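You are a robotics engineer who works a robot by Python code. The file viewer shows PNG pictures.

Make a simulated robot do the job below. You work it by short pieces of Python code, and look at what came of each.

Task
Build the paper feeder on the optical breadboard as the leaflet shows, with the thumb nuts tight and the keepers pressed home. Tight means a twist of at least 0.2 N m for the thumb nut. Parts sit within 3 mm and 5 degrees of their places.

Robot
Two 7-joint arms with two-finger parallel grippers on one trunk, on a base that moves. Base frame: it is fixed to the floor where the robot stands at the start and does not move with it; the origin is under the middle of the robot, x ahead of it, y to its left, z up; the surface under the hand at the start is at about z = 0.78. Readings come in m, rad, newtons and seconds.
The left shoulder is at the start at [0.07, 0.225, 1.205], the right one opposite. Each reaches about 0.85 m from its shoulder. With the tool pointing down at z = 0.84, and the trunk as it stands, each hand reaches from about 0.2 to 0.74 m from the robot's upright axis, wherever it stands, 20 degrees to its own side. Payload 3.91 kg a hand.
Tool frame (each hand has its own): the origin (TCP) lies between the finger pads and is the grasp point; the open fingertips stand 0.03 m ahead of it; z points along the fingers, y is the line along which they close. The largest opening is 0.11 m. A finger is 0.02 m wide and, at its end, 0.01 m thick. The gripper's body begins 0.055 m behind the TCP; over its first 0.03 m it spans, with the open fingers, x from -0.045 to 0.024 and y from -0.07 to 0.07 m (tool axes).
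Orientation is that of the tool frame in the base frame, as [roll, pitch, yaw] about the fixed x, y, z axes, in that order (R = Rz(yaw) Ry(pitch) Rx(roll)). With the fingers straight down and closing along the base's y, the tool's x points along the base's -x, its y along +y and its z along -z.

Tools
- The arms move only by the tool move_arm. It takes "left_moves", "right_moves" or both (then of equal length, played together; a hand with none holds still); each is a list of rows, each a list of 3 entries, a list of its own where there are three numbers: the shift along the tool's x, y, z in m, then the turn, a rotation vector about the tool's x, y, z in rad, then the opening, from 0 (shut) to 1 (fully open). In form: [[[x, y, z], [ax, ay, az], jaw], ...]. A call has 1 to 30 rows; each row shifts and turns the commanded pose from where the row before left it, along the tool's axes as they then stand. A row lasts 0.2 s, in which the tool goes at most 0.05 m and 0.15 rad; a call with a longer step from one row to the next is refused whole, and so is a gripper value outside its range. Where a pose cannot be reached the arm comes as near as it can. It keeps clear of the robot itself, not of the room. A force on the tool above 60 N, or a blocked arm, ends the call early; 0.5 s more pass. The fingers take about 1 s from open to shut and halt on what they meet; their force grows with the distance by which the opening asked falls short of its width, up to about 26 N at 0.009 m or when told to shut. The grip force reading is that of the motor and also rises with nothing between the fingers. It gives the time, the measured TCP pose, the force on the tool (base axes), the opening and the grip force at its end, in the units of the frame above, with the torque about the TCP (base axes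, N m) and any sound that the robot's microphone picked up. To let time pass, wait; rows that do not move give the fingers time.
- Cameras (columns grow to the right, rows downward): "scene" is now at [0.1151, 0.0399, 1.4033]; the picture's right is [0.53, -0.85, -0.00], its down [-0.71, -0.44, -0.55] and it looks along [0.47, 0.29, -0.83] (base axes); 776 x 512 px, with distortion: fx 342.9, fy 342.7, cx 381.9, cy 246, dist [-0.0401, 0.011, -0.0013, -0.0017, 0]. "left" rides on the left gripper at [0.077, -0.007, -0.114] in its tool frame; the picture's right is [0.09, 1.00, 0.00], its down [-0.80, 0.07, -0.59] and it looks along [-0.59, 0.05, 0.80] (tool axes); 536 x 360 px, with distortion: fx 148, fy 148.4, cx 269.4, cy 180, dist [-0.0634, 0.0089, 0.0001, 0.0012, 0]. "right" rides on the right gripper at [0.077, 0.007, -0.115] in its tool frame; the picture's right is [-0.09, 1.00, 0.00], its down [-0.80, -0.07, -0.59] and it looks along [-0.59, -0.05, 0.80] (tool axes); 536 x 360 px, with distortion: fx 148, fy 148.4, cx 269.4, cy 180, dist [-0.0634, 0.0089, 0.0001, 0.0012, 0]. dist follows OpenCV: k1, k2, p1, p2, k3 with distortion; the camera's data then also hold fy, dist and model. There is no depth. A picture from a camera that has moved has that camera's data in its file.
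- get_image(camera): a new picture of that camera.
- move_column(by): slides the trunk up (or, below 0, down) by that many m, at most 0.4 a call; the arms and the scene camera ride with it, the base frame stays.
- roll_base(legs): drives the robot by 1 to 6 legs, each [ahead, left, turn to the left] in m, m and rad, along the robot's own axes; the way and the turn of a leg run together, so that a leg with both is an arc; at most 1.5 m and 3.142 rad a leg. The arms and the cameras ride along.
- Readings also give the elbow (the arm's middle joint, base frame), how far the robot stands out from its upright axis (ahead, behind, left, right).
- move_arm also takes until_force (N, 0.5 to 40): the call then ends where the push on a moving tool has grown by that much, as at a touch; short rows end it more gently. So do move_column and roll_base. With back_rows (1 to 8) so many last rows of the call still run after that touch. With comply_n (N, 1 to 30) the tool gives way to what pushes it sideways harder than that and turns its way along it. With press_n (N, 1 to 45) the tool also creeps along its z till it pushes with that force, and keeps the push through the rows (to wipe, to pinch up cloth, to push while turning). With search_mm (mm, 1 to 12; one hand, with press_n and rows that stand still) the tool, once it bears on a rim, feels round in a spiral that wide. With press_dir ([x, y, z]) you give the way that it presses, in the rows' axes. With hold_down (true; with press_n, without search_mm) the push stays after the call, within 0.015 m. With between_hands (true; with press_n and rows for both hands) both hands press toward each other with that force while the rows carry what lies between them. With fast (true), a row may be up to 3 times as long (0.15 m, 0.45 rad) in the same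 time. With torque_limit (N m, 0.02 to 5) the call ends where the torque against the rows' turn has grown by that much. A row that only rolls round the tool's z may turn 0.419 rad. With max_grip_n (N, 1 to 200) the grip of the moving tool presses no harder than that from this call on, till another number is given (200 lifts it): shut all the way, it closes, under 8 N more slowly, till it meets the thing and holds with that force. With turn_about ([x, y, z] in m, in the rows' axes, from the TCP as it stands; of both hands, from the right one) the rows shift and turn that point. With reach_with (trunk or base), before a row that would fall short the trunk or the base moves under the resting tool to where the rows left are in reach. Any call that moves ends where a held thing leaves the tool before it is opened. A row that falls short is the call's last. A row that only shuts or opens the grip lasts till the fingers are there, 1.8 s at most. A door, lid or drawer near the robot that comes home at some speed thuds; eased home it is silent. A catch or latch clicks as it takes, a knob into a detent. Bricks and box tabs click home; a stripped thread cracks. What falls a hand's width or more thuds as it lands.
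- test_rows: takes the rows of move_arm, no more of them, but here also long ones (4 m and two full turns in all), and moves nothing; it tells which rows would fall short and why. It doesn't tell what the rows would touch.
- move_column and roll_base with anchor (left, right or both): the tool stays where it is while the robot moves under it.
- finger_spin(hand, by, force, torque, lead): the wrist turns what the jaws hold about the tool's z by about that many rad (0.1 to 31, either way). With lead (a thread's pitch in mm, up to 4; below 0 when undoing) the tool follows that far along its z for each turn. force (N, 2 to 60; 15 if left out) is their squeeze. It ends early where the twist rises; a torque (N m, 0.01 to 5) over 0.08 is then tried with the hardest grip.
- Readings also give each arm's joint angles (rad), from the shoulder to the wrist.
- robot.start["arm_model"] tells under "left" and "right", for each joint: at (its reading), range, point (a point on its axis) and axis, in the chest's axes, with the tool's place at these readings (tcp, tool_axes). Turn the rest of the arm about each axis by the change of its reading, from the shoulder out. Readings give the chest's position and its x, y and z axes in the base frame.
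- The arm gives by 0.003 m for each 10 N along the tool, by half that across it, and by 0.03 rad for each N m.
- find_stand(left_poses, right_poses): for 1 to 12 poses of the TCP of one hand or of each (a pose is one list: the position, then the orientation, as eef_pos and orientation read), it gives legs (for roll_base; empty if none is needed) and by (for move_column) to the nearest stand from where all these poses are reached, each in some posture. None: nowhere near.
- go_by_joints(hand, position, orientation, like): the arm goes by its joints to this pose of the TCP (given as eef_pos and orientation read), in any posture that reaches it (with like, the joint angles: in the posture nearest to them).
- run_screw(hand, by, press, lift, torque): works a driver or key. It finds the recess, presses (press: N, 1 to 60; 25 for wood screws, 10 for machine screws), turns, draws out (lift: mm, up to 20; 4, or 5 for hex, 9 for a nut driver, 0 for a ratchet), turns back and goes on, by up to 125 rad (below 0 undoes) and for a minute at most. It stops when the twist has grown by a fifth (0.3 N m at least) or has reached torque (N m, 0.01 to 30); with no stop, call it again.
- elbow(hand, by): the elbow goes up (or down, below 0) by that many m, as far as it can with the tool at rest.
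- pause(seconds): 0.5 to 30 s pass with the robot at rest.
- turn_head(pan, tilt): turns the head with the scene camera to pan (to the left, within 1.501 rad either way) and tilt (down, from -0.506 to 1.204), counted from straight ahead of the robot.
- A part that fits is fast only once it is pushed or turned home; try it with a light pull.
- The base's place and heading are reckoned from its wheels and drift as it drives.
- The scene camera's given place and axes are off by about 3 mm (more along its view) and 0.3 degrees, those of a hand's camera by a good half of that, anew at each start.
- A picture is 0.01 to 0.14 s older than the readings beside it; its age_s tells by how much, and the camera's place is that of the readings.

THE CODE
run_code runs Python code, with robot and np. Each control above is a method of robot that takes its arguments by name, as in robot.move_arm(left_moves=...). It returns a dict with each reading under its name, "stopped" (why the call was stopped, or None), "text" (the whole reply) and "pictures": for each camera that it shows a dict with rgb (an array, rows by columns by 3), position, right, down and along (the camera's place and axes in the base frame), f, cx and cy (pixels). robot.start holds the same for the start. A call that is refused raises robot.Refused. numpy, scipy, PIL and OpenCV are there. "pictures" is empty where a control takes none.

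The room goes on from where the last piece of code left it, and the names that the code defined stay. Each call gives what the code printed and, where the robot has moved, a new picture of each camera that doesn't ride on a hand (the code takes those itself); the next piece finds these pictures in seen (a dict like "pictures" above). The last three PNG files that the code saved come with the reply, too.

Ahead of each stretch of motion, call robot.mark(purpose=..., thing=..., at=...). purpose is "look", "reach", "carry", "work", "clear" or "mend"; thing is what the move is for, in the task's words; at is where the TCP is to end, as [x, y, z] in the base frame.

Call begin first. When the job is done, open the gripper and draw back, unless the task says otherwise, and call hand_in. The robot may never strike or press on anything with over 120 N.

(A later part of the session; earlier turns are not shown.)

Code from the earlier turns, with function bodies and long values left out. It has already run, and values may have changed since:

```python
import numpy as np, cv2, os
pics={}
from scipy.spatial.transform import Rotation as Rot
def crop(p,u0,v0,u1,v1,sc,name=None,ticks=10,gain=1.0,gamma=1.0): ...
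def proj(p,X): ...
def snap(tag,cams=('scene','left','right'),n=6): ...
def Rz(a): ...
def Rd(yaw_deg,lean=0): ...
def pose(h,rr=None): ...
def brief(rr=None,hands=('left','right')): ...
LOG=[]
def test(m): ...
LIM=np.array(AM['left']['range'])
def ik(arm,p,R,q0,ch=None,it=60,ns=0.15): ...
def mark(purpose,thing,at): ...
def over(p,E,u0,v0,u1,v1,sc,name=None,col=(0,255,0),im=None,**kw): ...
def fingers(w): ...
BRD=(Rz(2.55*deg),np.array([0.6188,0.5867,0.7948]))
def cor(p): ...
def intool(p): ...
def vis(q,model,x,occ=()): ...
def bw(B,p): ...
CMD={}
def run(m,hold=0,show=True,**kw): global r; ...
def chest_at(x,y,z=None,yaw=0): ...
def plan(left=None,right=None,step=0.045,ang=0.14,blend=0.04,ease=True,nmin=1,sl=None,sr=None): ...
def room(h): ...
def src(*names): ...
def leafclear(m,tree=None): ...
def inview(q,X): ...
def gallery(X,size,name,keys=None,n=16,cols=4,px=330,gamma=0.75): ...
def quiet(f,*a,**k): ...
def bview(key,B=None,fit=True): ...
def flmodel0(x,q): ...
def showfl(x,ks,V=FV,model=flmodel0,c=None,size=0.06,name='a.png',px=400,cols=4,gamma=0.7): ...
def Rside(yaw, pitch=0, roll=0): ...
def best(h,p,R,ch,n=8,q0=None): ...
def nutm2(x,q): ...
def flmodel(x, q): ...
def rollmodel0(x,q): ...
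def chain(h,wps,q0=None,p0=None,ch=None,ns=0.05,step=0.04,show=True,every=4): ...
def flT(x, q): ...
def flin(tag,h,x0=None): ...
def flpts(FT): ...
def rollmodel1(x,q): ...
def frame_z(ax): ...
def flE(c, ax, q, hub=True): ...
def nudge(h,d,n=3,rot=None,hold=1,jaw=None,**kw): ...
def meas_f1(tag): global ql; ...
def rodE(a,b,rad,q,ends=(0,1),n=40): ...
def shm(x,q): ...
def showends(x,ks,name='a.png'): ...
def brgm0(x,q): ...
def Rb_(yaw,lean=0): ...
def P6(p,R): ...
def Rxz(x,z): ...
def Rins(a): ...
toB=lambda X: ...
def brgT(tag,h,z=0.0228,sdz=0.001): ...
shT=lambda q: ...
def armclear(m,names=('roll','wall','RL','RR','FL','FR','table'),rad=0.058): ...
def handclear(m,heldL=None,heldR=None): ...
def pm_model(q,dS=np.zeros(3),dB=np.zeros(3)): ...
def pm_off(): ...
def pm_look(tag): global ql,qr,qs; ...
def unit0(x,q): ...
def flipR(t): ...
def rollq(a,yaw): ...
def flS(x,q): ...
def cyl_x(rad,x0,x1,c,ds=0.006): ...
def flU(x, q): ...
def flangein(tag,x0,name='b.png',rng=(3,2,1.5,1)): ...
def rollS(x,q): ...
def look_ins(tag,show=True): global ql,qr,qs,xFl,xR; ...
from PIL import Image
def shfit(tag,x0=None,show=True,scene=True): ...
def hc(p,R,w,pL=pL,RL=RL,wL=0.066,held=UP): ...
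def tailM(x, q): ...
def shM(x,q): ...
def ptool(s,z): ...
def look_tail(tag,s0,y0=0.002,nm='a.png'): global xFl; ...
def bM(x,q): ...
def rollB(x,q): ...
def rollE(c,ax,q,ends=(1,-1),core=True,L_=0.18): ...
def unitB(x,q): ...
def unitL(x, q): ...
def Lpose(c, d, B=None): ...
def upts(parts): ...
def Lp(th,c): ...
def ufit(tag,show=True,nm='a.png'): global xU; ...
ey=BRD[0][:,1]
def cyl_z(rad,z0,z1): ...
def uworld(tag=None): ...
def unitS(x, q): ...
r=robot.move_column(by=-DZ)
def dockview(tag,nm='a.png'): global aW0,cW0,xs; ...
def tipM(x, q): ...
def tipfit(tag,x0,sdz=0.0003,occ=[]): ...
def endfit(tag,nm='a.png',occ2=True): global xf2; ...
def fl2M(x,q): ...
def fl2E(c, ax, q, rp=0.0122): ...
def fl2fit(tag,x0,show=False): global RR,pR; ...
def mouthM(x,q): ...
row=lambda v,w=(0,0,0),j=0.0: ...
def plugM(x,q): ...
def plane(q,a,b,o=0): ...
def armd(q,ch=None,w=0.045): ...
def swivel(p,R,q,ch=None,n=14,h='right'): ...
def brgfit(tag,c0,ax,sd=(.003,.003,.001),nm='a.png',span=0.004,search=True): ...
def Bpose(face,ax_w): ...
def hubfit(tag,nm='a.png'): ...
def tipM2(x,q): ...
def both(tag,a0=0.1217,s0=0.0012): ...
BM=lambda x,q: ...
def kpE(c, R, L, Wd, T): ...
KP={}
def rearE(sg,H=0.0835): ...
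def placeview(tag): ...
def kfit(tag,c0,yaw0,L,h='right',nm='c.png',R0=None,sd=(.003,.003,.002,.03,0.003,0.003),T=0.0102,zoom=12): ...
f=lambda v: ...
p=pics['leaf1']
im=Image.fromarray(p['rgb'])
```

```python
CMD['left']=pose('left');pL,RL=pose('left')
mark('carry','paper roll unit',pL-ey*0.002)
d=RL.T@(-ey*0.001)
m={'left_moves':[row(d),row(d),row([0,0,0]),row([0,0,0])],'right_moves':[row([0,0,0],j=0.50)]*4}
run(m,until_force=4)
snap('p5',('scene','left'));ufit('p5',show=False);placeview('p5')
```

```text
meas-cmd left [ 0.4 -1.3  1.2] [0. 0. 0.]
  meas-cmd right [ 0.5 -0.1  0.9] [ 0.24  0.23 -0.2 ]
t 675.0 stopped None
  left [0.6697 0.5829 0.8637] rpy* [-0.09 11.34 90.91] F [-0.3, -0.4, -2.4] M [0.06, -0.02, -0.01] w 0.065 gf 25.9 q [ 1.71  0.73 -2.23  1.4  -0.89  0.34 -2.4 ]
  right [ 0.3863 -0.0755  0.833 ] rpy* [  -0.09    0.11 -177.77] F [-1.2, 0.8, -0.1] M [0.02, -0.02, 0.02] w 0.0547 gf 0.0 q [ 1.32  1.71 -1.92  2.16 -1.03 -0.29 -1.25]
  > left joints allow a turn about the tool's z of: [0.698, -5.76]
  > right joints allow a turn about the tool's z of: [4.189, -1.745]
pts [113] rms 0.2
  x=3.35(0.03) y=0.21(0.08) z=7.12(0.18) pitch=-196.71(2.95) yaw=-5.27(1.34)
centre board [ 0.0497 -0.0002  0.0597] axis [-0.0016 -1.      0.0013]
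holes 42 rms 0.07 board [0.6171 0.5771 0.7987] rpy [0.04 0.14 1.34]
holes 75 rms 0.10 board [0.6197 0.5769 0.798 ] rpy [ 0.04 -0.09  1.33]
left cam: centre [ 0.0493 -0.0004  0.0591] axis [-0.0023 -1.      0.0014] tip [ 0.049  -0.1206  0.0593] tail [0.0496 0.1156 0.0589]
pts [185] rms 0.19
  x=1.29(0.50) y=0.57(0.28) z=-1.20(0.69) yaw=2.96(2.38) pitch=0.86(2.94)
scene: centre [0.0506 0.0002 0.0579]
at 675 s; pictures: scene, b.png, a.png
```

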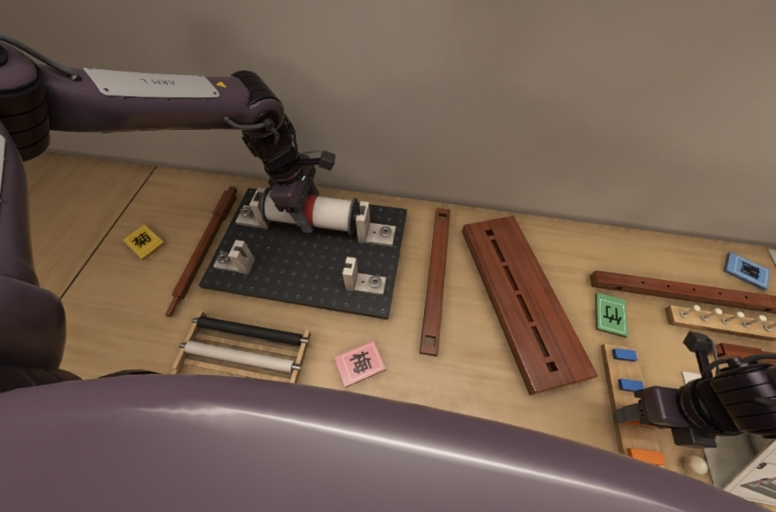

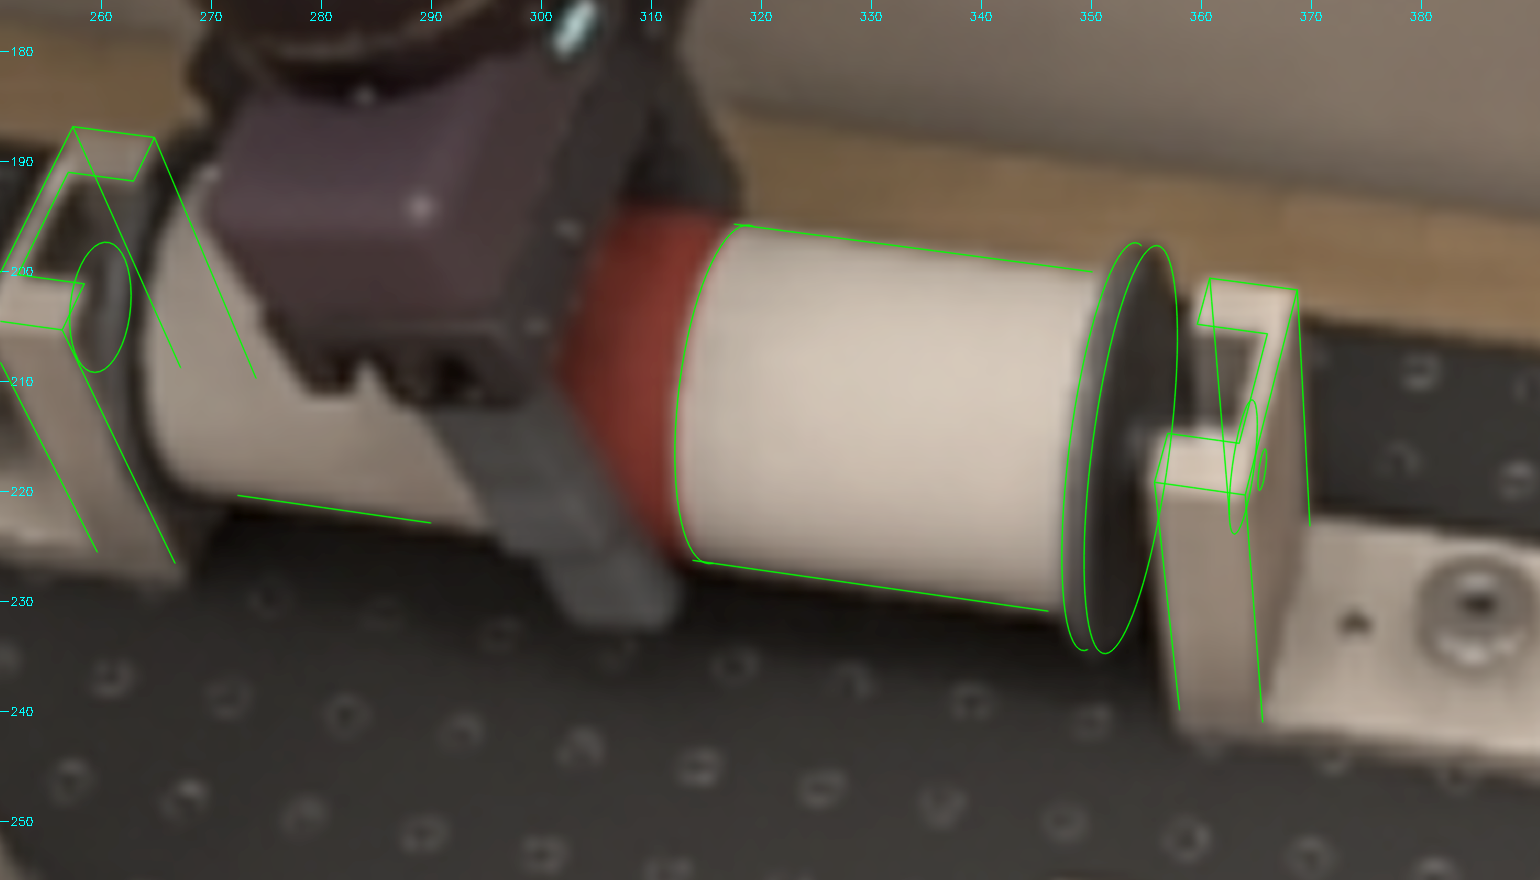

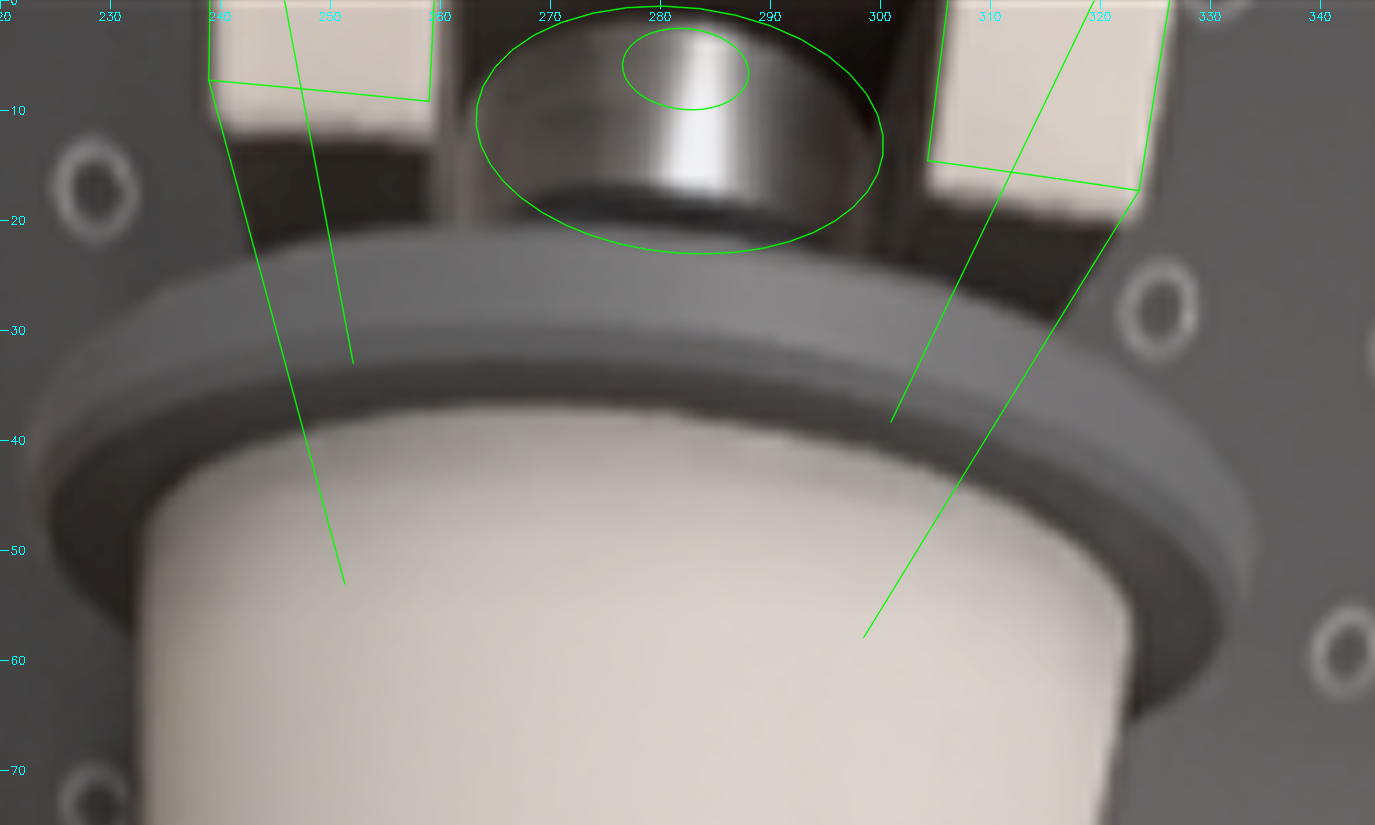

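```python
print(LIM)
def best(h,p,R,ch,q0s):
    o=[]
    for q0 in q0s:
        q,e,mg,el=ik(h,np.array(p),R,q0,ch,it=70)
        o.append((e>0.002,-mg,e,q,el))
    o.sort(key=lambda t:(t[0],t[1] if not t[0] else t[2]));return o[0]
qR=np.array(r['right_joint angles']);qL=np.array(r['left_joint angles'])
def seeds(q): return [np.r_[q[:6],a] for a in(-2.5,-1.2,0,1.2,2.5)]
BRK={'RR':(0.05,-0.114,0.0935),'RL':(0.05,0.114,0.0935),'FR':(-0.075,-0.114,0.081),'FL':(-0.075,0.114,0.081)}
for sx,sy,sz in[(0.12,0.55,1.245),(0.12,0.62,1.245),(0.12,0.68,1.245),(0.12,0.62,1.18),(0.12,0.68,1.18)]:
    ch=chest_at(sx,sy,sz);print('stand',sx,sy,sz)
    for k,v in BRK.items():
        s=''
        for yaw in(90,-90):
            for dz in(0.022,0.07):
                o=best('right',bw(BRD,np.array(v)+[0,0,dz]),Rb_(yaw),ch,seeds(qR));s+=' | %d %s'%(yaw,'X%.3f'%o[2] if o[0] else 'm%.2f q7 %.2f'%(-o[1],o[3][6]))
        print('  ',k,s)
    for k in('o1','b1','b2'):
        s=''
        for yaw in(182,2):
            o=best('right',KP[k][:3]+[0,0,0.022],Rd(yaw),ch,seeds(qR));s+=' | %d %s'%(yaw,'X%.3f'%o[2] if o[0] else 'm%.2f q7 %.2f'%(-o[1],o[3][6]))
        print('  ',k,s)
```

```text
[[-1.1519  2.9671]
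 [-0.4014  2.5656]
 [-2.5656  2.5656]
 [ 0.0349  2.5133]
 [-1.4661  1.4661]
 [-2.0071  2.0071]
 [-3.002   3.002 ]]
stand 0.12 0.55 1.245
   RR  | 90 m0.36 q7 1.07 | 90 m0.35 q7 1.11 | -90 m0.37 q7 -2.07 | -90 m0.36 q7 -2.03
   RL  | 90 X0.133 | 90 X0.112 | -90 X0.085 | -90 X0.112
   FR  | 90 m0.40 q7 1.37 | 90 m0.39 q7 1.42 | -90 m0.40 q7 -1.77 | -90 m0.39 q7 -1.72
   FL  | 90 m0.11 q7 1.50 | 90 m0.11 q7 1.58 | -90 m0.10 q7 -1.63 | -90 m0.11 q7 -1.55
   o1  | 182 m0.71 q7 -1.72 | 2 m0.72 q7 1.41
   b1  | 182 m0.42 q7 -1.82 | 2 m0.42 q7 1.32
   b2  | 182 m0.38 q7 -1.81 | 2 m0.38 q7 1.33
stand 0.12 0.62 1.245
   RR  | 90 m0.35 q7 0.96 | 90 m0.33 q7 0.99 | -90 m0.36 q7 -2.18 | -90 m0.34 q7 -2.15
   RL  | 90 m0.13 q7 1.12 | 90 m0.15 q7 1.19 | -90 m0.13 q7 -1.99 | -90 m0.14 q7 -1.93
   FR  | 90 m0.36 q7 1.21 | 90 m0.34 q7 1.25 | -90 m0.36 q7 -1.93 | -90 m0.34 q7 -1.89
   FL  | 90 m0.32 q7 1.56 | 90 m0.32 q7 1.62 | -90 m0.31 q7 -1.57 | -90 m0.32 q7 -1.51
   o1  | 182 m0.74 q7 -1.87 | 2 m0.72 q7 1.26
   b1  | 182 m0.41 q7 -2.01 | 2 m0.41 q7 1.13
   b2  | 182 m0.41 q7 -1.99 | 2 m0.40 q7 1.15
stand 0.12 0.68 1.245
   RR  | 90 m0.34 q7 0.83 | 90 m0.31 q7 0.86 | -90 m0.34 q7 -2.30 | -90 m0.31 q7 -2.28
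   RL  | 90 m0.34 q7 1.17 | 90 m0.35 q7 1.22 | -90 m0.34 q7 -1.97 | -90 m0.34 q7 -1.92
   FR  | 90 m0.32 q7 1.04 | 90 m0.29 q7 1.08 | -90 m0.32 q7 -2.10 | -90 m0.29 q7 -2.06
   FL  | 90 m0.41 q7 1.54 | 90 m0.43 q7 1.59 | -90 m0.42 q7 -1.60 | -90 m0.43 q7 -1.55
   o1  | 182 m0.53 q7 -2.17 | 2 m0.53 q7 0.98
   b1  | 182 m0.39 q7 -2.05 | 2 m0.39 q7 1.09
   b2  | 182 m0.06 q7 -1.65 | 2 m0.06 q7 1.49
stand 0.12 0.62 1.18
   RR  | 90 m0.32 q7 1.00 | 90 m0.30 q7 1.00 | -90 m0.33 q7 -2.14 | -90 m0.31 q7 -2.14
   RL  | 90 m0.15 q7 1.21 | 90 m0.14 q7 1.25 | -90 m0.14 q7 -1.91 | -90 m0.14 q7 -1.88
   FR  | 90 m0.33 q7 1.27 | 90 m0.32 q7 1.29 | -90 m0.34 q7 -1.87 | -90 m0.32 q7 -1.85
   FL  | 90 m0.33 q7 1.64 | 90 m0.33 q7 1.67 | -90 m0.32 q7 -1.50 | -90 m0.33 q7 -1.47
   o1  | 182 m0.65 q7 -1.83 | 2 m0.65 q7 1.27
   b1  | 182 m0.18 q7 -2.09 | 2 m0.19 q7 1.05
   b2  | 182 m0.22 q7 -2.05 | 2 m0.22 q7 1.09
stand 0.12 0.68 1.18
   RR  | 90 m0.30 q7 0.87 | 90 m0.27 q7 0.87 | -90 m0.30 q7 -2.27 | -90 m0.27 q7 -2.27
   RL  | 90 m0.35 q7 1.23 | 90 m0.34 q7 1.25 | -90 m0.34 q7 -1.91 | -90 m0.34 q7 -1.89
   FR  | 90 m0.28 q7 1.09 | 90 m0.25 q7 1.11 | -90 m0.28 q7 -2.05 | -90 m0.25 q7 -2.03
   FL  | 90 m0.43 q7 1.61 | 90 m0.45 q7 1.63 | -90 m0.44 q7 -1.54 | -90 m0.45 q7 -1.51
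   o1  | 182 m0.46 q7 -2.14 | 2 m0.37 q7 0.92
   b1  | 182 m0.27 q7 -2.24 | 2 m0.26 q7 0.89
   b2  | 182 m0.06 q7 -2.00 | 2 m0.06 q7 1.14
at 675 s; pictures: none, as the robot has not moved
```

```python
def P6(p,R): return [float(v) for v in np.r_[p,Rot.from_matrix(R).as_euler('xyz')]]
for yaw in(90,-90):
    rp=[P6(bw(BRD,np.array(v)+[0,0,dz]),Rb_(yaw)) for v in BRK.values() for dz in(0.02,0.08)]+[P6(KP[k][:3]+[0,0,0.02],Rd(182)) for k in('o1','b1','b2')]
    print(yaw,robot.find_stand(right_poses=rp)['text'])
    print(yaw,robot.find_stand(right_poses=rp[:8])['text'])
lp=[P6(bw(BRD,[x,0.06,0.01+dz]),Rb_(90)) for x in(-0.26,-0.21) for dz in(0,0.1)]+[P6(bw(BRD,[-0.075,0,0.05+dz]),Rb_(90)) for dz in(0,0.08)]
print('L',robot.find_stand(left_poses=lp)['text']);print('R',robot.find_stand(right_poses=lp)['text'])
print('both',robot.find_stand(left_poses=lp,right_poses=rp)['text'])
print(r['text'])
```

```text
90 legs: [[0.15, 0.225, 0.0]]
by: 0.0
90 legs: [[0.15, 0.225, 0.0]]
by: 0.0
-90 legs: [[0.15, 0.225, 0.0]]
by: 0.0
-90 legs: [[0.15, 0.225, 0.0]]
by: 0.0
L legs: []
by: 0.0
R legs: [[0.0, 0.075, 0.0], [0.0, 0.0, 0.262]]
by: 0.0
both legs: [[0.075, 0.15, 0.0], [0.0, 0.0, 0.524]]
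by: 0.0
clock: 675.0
left_eef_pos: [0.6697, 0.5829, 0.8637]
left_orientation: [-3.14, -0.198, -1.555]
left_wrist_force: [-0.3, -0.4, -2.4]
left_mean force: [0.2, 0.31, -2.56]
left_moment: [0.06, -0.02, -0.01]
left_grip_width: 0.065
left_gripper_force: 25.9
left_joint angles: [1.712, 0.733, -2.227, 1.401, -0.894, 0.34, -2.396]
left_elbow: [0.428, 0.7379, 1.2656]
right_eef_pos: [0.3863, -0.0755, 0.833]
right_orientation: [-3.14, -0.002, 0.039]
right_wrist_force: [-1.2, 0.8, -0.1]
right_mean force: [-0.26, 0.34, -0.35]
right_moment: [0.02, -0.02, 0.02]
right_grip_width: 0.0547
right_gripper_force: 0.0
right_joint angles: [1.319, 1.707, -1.923, 2.159, -1.026, -0.293, -1.255]
right_elbow: [0.1678, -0.1999, 1.242]
left joints allow a turn about the tool's z of: [0.698, -5.76]
right joints allow a turn about the tool's z of: [4.189, -1.745]
trunk travel left (down, up): [-0.739, 0.201]
robot x, y, heading: [0.1208, 0.3215, -0.006]
stands out: [0.6, 0.265, 0.493, 0.592]
chest position: [0.1277, 0.3224, 1.2432]
chest axes: [[1.0, -0.006, -0.0036], [0.006, 1.0, 0.0004], [0.0036, -0.0004, 1.0]]
head pan, tilt: [0.202, 0.998]
at 675 s; pictures: scene
```

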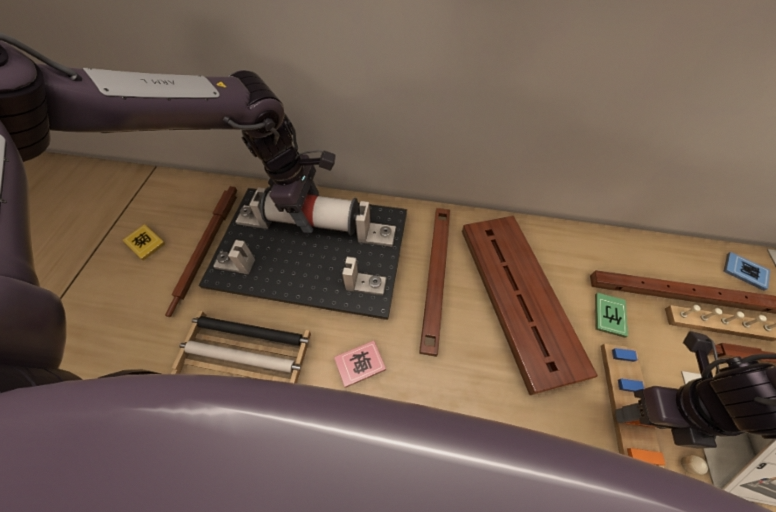

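```python
def okat(h,p,R,sx,sy,yaw=0):
    bx,by,bh=r['robot x, y, heading'];T=Rz(bh-yaw);pp=T@(np.array(p)-[sx,sy,0])+[bx,by,0]
    t=robot.find_stand(**{h+'_poses':[P6(pp,T@R)]});return t['text'].replace('\n',' ').replace('legs: [] by: 0.0','ok')
for sx,sy in[(0.12,0.62),(0.12,0.65),(0.13,0.66),(0.12,0.68)]:
    print('stand',sx,sy)
    for k,v in BRK.items(): print('  ',k,[okat('right',bw(BRD,np.array(v)+[0,0,dz]),Rb_(90),sx,sy) for dz in(0.02,0.08)])
    for k in('o1','b1','b2'): print('  ',k,okat('right',KP[k][:3]+[0,0,0.02],Rd(182),sx,sy))
    print('   rollers L',[okat('left',bw(BRD,[x,0.06,0.01]),Rb_(90),sx,sy) for x in(-0.26,-0.21)],'R',[okat('right',bw(BRD,[x,0.06,0.01]),Rb_(90),sx,sy) for x in(-0.26,-0.21)])
```

```text
stand 0.12 0.62
   RR ['ok', 'ok']
   RL ['legs: [[0.075, 0.0, 0.0]] by: 0.0', 'legs: [[0.075, 0.0, 0.0]] by: 0.0']
   FR ['ok', 'ok']
   FL ['ok', 'ok']
   o1 legs: [] by: -0.1
   b1 legs: [[0.0, -0.075, 0.0]] by: 0.0
   b2 legs: [[0.075, -0.075, 0.0]] by: 0.0
   rollers L ['ok', 'ok'] R ['ok', 'ok']
stand 0.12 0.65
   RR ['ok', 'ok']
   RL ['legs: [[0.075, 0.0, 0.0]] by: 0.0', 'legs: [[0.075, 0.0, 0.0]] by: 0.0']
   FR ['ok', 'ok']
   FL ['ok', 'ok']
   o1 legs: [[0.0, -0.075, 0.0]] by: 0.0
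   b1 legs: [[0.075, -0.075, 0.0]] by: 0.0
   b2 legs: [[0.075, -0.075, 0.0]] by: 0.0
   rollers L ['ok', 'ok'] R ['ok', 'ok']
stand 0.13 0.66
   RR ['ok', 'ok']
   RL ['legs: [[0.0, 0.075, 0.0]] by: 0.0', 'legs: [] by: -0.1']
   FR ['ok', 'ok']
   FL ['ok', 'ok']
   o1 legs: [[0.0, -0.075, 0.0]] by: 0.0
   b1 legs: [[0.075, -0.075, 0.0]] by: 0.0
   b2 legs: [[0.075, -0.075, 0.0]] by: 0.0
   rollers L ['ok', 'ok'] R ['ok', 'ok']
stand 0.12 0.68
   RR ['ok', 'ok']
   RL ['legs: [[0.0, 0.075, 0.0]] by: 0.0', 'legs: [] by: -0.1']
   FR ['ok', 'ok']
   FL ['ok', 'ok']
   o1 legs: [[0.0, -0.075, 0.0]] by: 0.0
   b1 legs: [[0.0, -0.15, 0.0]] by: 0.0
   b2 legs: [[0.075, -0.075, 0.0]] by: -0.1
   rollers L ['ok', 'ok'] R ['ok', 'ok']
at 675 s; pictures: scene
```

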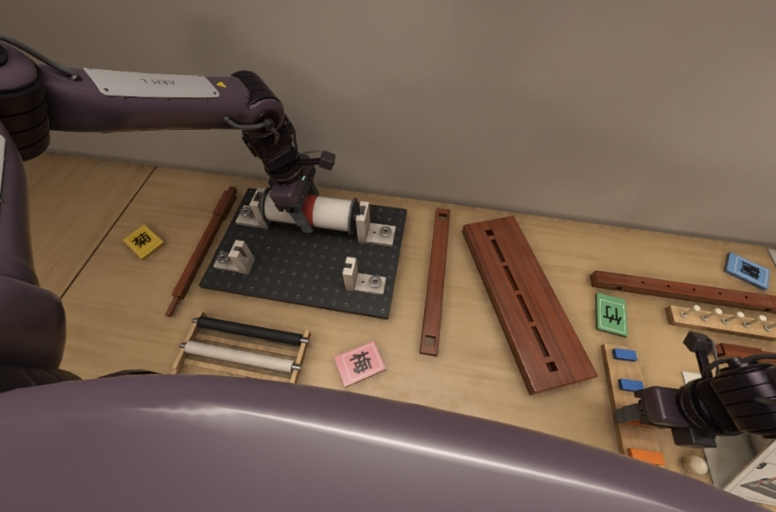

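```python
mark('reach','orange keeper',[0.3858,-0.0757,0.829])
m={'right_moves':[row([0,0,0.002],j=0.5)]*5+[row([0,0,-0.002],j=0.5)]}
run(m,until_force=2.5,back_rows=1)
snap('k7',('right',));c,Rk=kfit('k7',[0.0017,0,0.022],0.04,0.0495,nm='a.png');print(c)
```

```text
t 676.7 stopped stopped in row 6 (right hand): the force on the tool changed by as much as was asked; the commanded pose now lies on the row's line, as far along as the tool got
  right [ 0.3866 -0.0753  0.8263] rpy* [  -0.09    0.11 -177.77] F [0.0, -0.5, 0.8] M [-0.01, 0.0, -0.03] w 0.0547 gf 0.0 q [ 1.3   1.69 -1.94  2.14 -1.   -0.3  -1.26]
  > right joints allow a turn about the tool's z of: [4.189, -1.745]
  > stopped in row 6 (right hand): the force on the tool changed by as much as was asked; the commanded pose now lies on the row's line, as far along as the tool got
pts [60] rms 0.19
  x=4.97(0.30) y=0.98(0.13) z=17.48(0.59) yaw=8.06(8.12) roll=0.43(2.99) tilt=-0.12(2.99)
[0.005  0.001  0.0175]
at 677 s; pictures: scene, a.png
```

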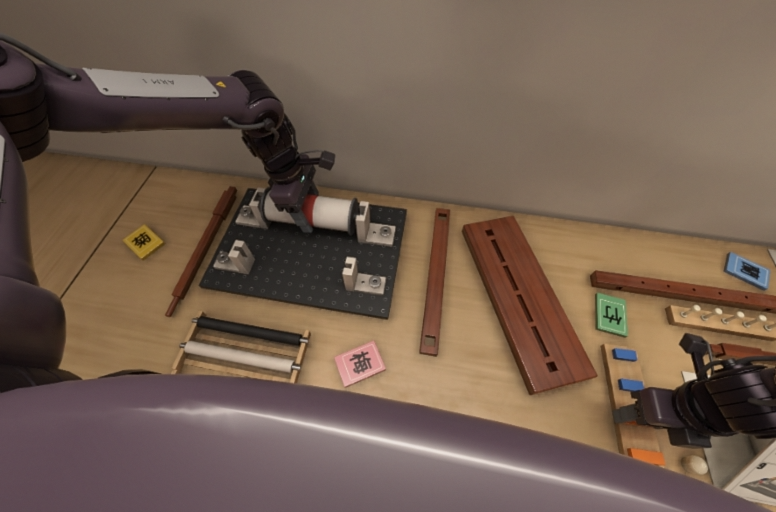

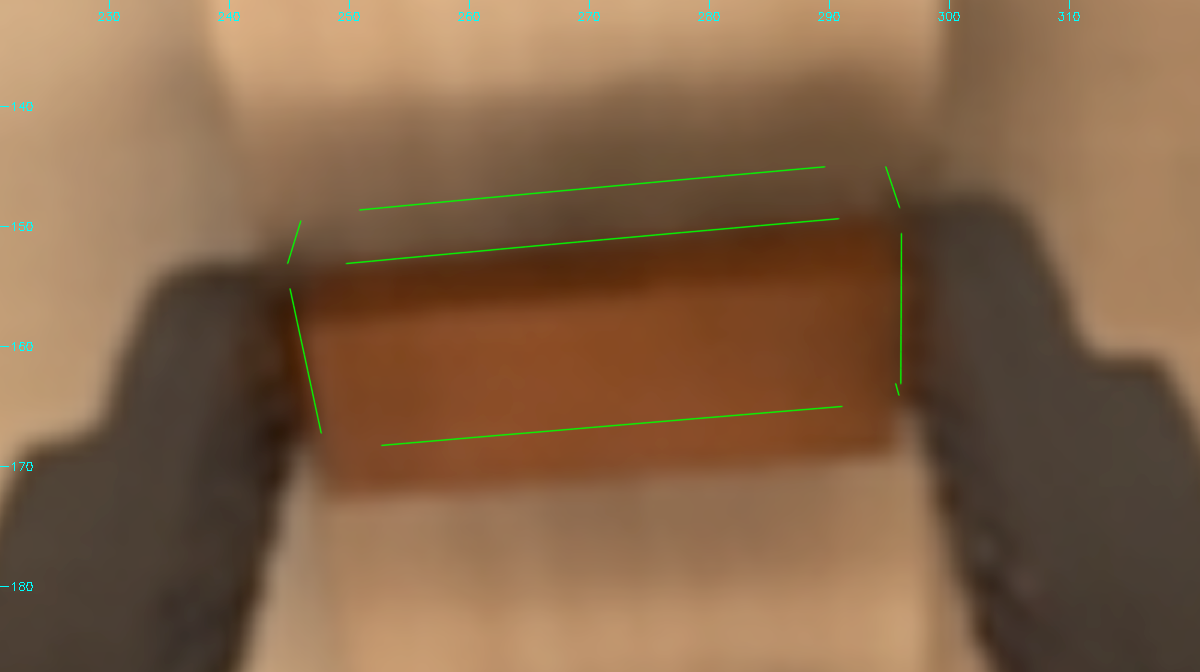

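```python
c,Rk=kfit('k7',[0.0,0.0005,0.0185],0.04,0.0495,nm=None);print(c)
qq=intool(pics['k7_right']);E=vis(qq,lambda x,q:kpE(c,Rk,0.0495,0.0173,0.0102),None,[])
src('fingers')
over(qq,E+fingers(0.0547),220,130,325,195,12,gamma=0.7,name='a.png');print(LOG[-1]['text'])
```

```text
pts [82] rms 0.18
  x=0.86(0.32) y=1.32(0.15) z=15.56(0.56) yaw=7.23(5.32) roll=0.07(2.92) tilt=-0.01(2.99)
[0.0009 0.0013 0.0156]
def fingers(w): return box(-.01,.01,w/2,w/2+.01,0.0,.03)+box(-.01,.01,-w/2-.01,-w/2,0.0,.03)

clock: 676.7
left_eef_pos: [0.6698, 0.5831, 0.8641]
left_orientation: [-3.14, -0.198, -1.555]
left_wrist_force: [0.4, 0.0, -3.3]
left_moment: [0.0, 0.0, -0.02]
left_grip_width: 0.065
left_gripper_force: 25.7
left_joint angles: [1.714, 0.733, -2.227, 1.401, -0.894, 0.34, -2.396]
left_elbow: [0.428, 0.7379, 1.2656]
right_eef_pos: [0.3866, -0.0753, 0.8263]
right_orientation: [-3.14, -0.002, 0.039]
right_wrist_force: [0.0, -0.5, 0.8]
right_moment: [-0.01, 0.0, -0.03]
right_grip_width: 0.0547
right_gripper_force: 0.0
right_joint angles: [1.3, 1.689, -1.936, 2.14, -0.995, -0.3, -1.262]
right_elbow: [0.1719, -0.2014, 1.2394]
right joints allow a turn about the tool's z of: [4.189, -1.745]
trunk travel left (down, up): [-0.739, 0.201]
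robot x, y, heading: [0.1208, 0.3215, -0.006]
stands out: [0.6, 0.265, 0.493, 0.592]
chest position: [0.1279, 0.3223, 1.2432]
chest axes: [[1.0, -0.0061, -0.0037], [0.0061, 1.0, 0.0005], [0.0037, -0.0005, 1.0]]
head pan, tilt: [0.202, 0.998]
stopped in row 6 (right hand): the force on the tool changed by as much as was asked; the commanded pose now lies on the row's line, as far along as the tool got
at 677 s; pictures: a.png
```

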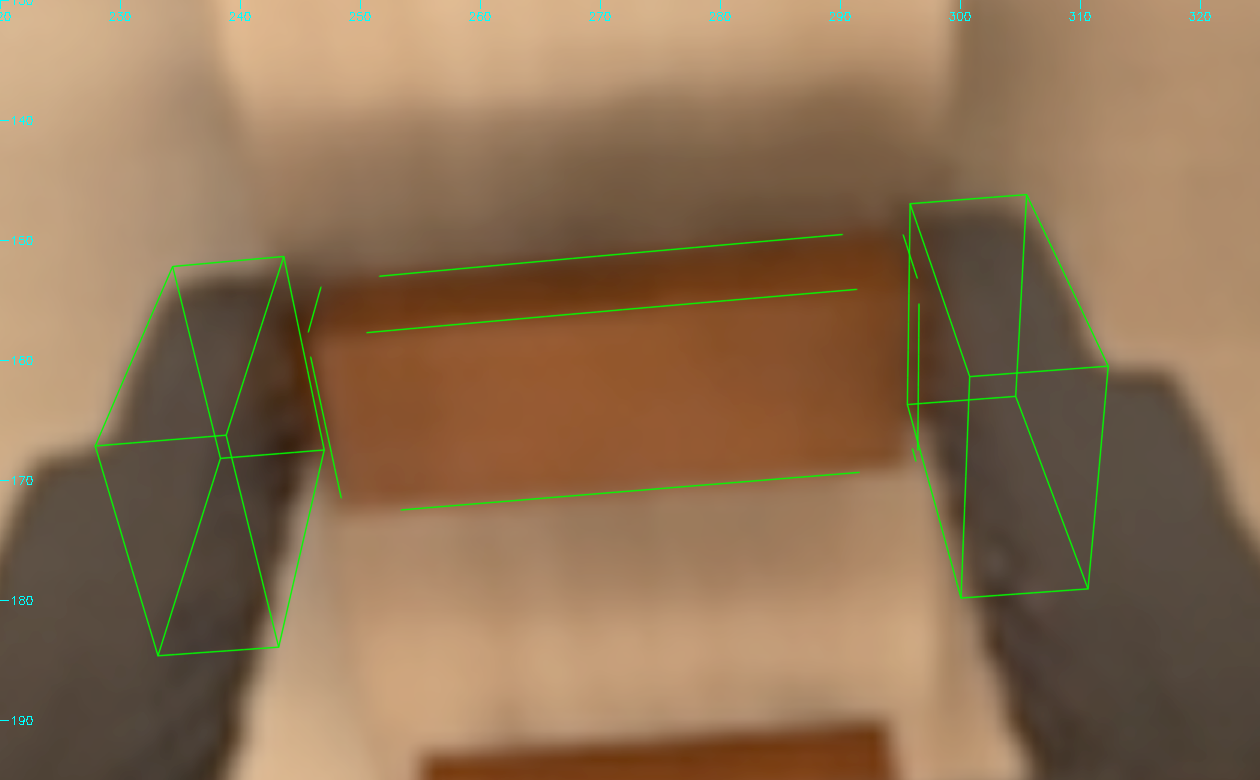

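```python
mark('clear','paper roll unit',pose('left')[0]+[0,0,0.0])
m={'right_moves':[row([0,0,-0.002],j=0.5),row([0,0,0],j=0.0),row([0,0,0],j=0.0)],'left_moves':[row([0,0,0],j=0.0),row([0,0,0],j=0.85),row([0,0,0],j=0.85)]}
CMD.clear();run(m)
snap('k8');c,Rk=kfit('k8',[0.0,0.0005,0.0195],0.04,0.0495,nm='c.png');print(c);placeview('k8')
```

```text
meas-cmd right [-2.   0.4  0.6] [ 0.08 -0.51  0.11]
  meas-cmd left [ 0.1 -0.5 -0.1] [-0.    0.12 -0.02]
t 678.2 stopped None
  right [ 0.3846 -0.0749  0.8289] rpy* [  -0.15    0.63 -177.65] F [0.2, 0.5, 0.8] M [-0.04, -0.02, 0.02] w 0.0491 gf 25.9 q [ 1.3   1.7  -1.93  2.15 -1.   -0.3  -1.27]
  left [0.6699 0.5826 0.864 ] rpy* [ 0.03 11.34 90.91] F [0.6, 0.9, -0.2] M [0.04, 0.0, 0.02] w 0.0938 gf 0.1 q [ 1.71  0.73 -2.23  1.4  -0.89  0.34 -2.4 ]
  > left joints allow a turn about the tool's z of: [0.698, -5.76]
  > right joints allow a turn about the tool's z of: [4.189, -1.745]
pts [75] rms 0.16
  x=1.70(0.40) y=0.84(0.24) z=17.26(0.72) yaw=8.77(5.25) roll=-0.72(2.93) tilt=-0.09(2.99)
[0.0017 0.0008 0.0173]
holes 39 rms 0.13 board [0.6171 0.577  0.7989] rpy [0.16 0.08 1.32]
holes 76 rms 0.10 board [0.6197 0.5769 0.798 ] rpy [ 0.02 -0.08  1.34]
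left cam: centre [ 0.0496 -0.0006  0.0591] axis [-0.0016 -1.      0.0032] tip [ 0.0494 -0.1208  0.0595] tail [0.0497 0.1154 0.0587]
pts [179] rms 0.2
  x=1.18(0.51) y=0.25(0.29) z=-1.53(0.70) yaw=-1.37(2.46) pitch=0.62(3.07)
scene: centre [ 0.0507 -0.0003  0.0576]
at 678 s; pictures: scene, c.png, b.png, a.png
```

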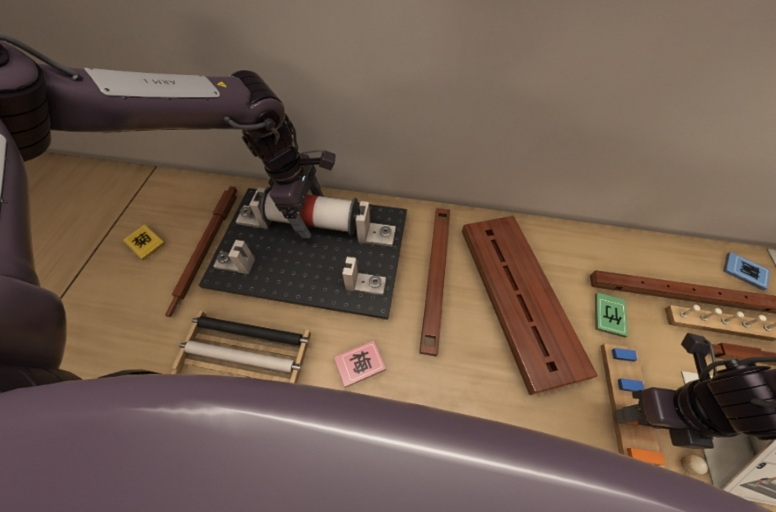

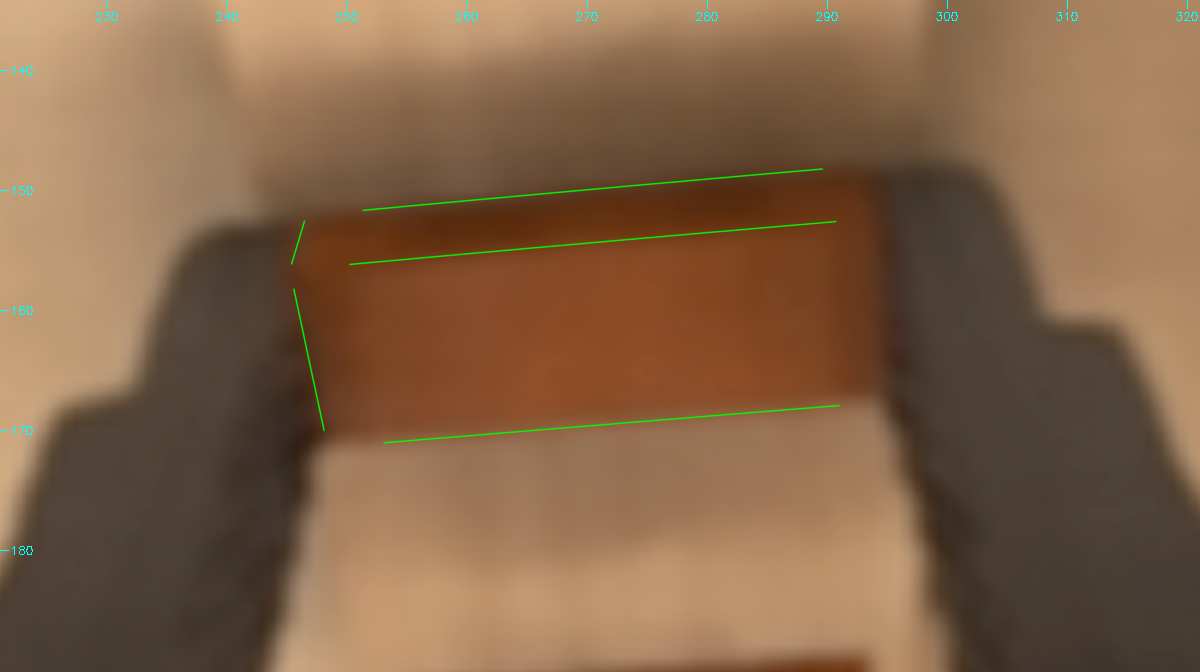

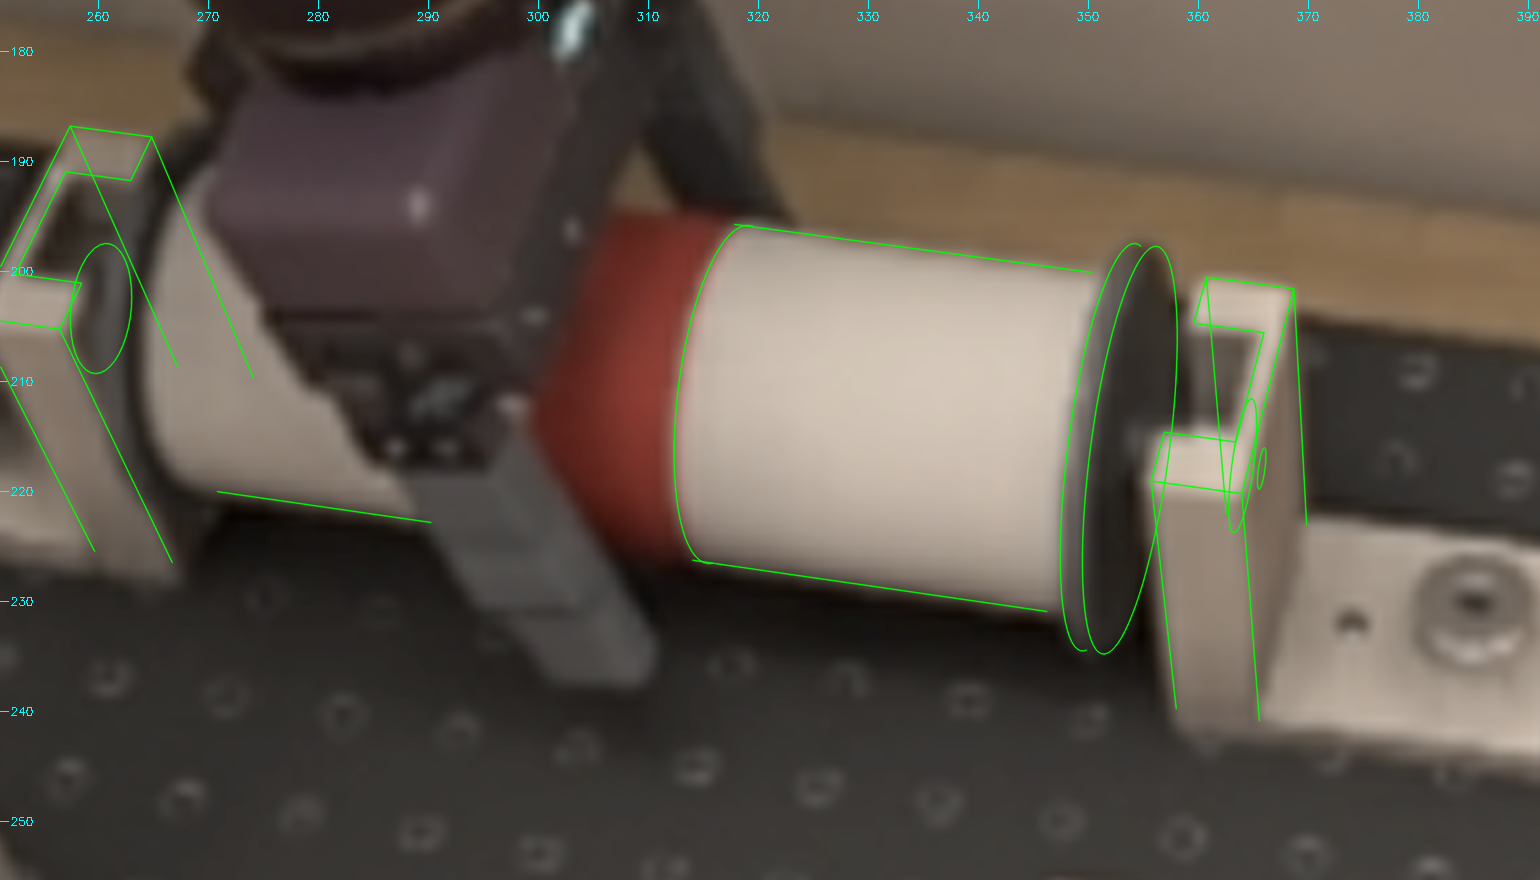

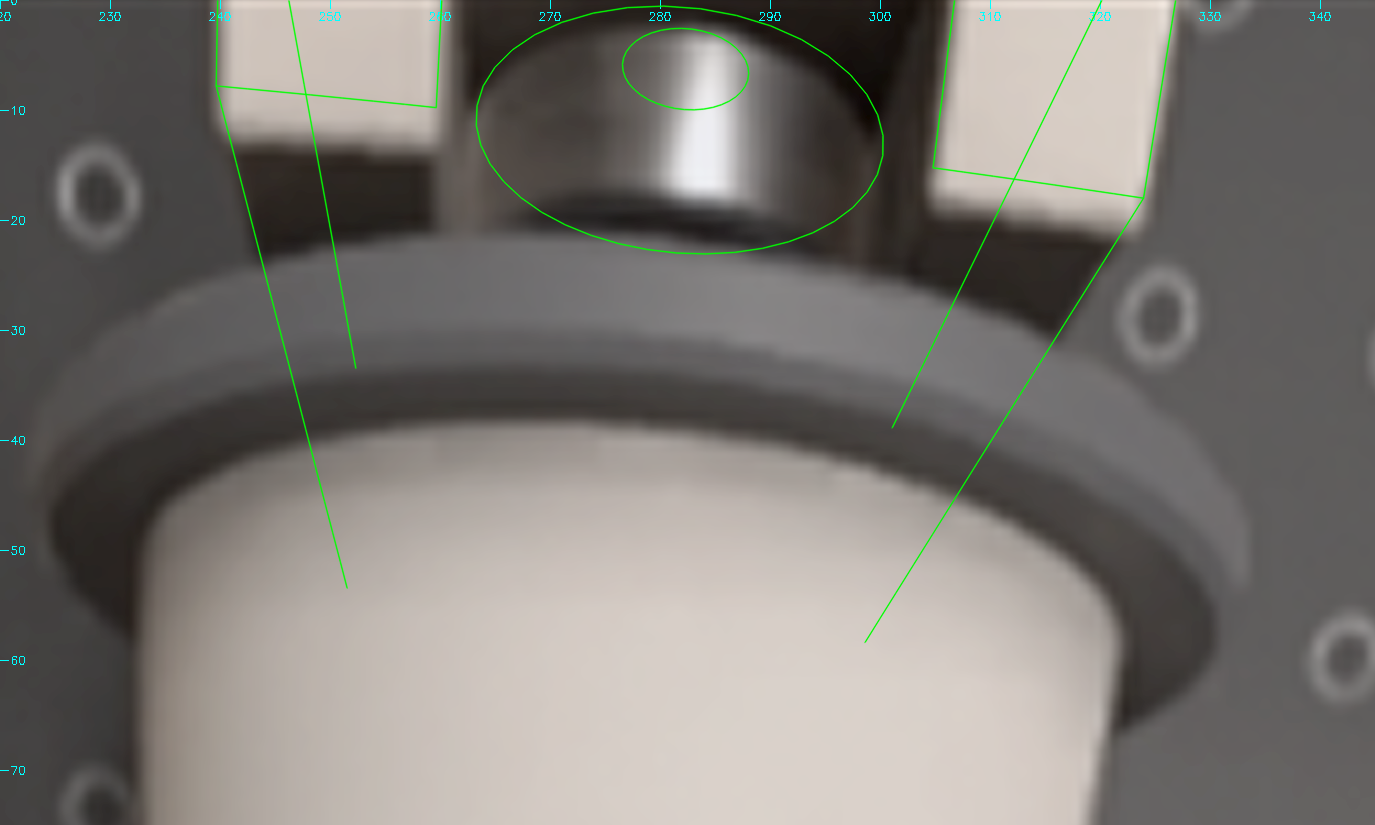

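```python
pR,RR_=CMD['right'];pL,RL=CMD['left']
mark('carry','orange keeper',pR+[0,0,0.045])
m=plan(left=[(pL+[0,0,0.09],RL,0.85)],right=[(pR+[0,0,0.045],RR_,0.0)],step=0.022)
print(len(m['left_moves']),[np.round(a[0][2]*1000,1) for a in m['right_moves']]);test(m)
run(m,hold=1)
snap('k9')
crop(pics['k9_right'],220,125,325,195,12,gamma=0.7,name='a.png')
u,v=proj(cor(pics['k9_scene']),pose('right')[0]+[0,0,-0.03])[0];crop(pics['k9_scene'],u-40,v-30,u+50,v+50,12,gamma=0.8,name='b.png')
crop(pics['k9_left'],200,0,360,150,7,gamma=0.8,name='c.png');
```

```text
6 [np.float64(-5.0), np.float64(-9.1), np.float64(-9.1), np.float64(-9.1), np.float64(-9.1), np.float64(-3.6)]
6 rows: every row is in reach
  meas-cmd left [-1.3 -1.2  0.2] [-0.    0.12 -0.02]
  meas-cmd right [-0.6 -0.3  0.5] [ 0.07 -0.4   0.11]
t 679.9 stopped None
  left [0.6685 0.5819 0.9543] rpy* [ 0.03 11.34 90.91] F [0.3, 0.4, 0.0] M [0.03, -0.04, -0.02] w 0.0938 gf 0.0 q [ 1.9   0.79 -2.19  1.5  -1.07  0.4  -2.39]
  right [ 0.386  -0.0756  0.8738] rpy* [  -0.15    0.52 -177.65] F [-0.1, -0.7, -0.8] M [-0.01, 0.02, -0.01] w 0.0491 gf 25.6 q [ 1.35  1.78 -1.81  2.24 -1.17 -0.24 -1.22]
  > left joints allow a turn about the tool's z of: [0.698, -5.585]
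  > right joints allow a turn about the tool's z of: [4.189, -1.745]
at 680 s; pictures: scene, a.png, b.png, c.png
```

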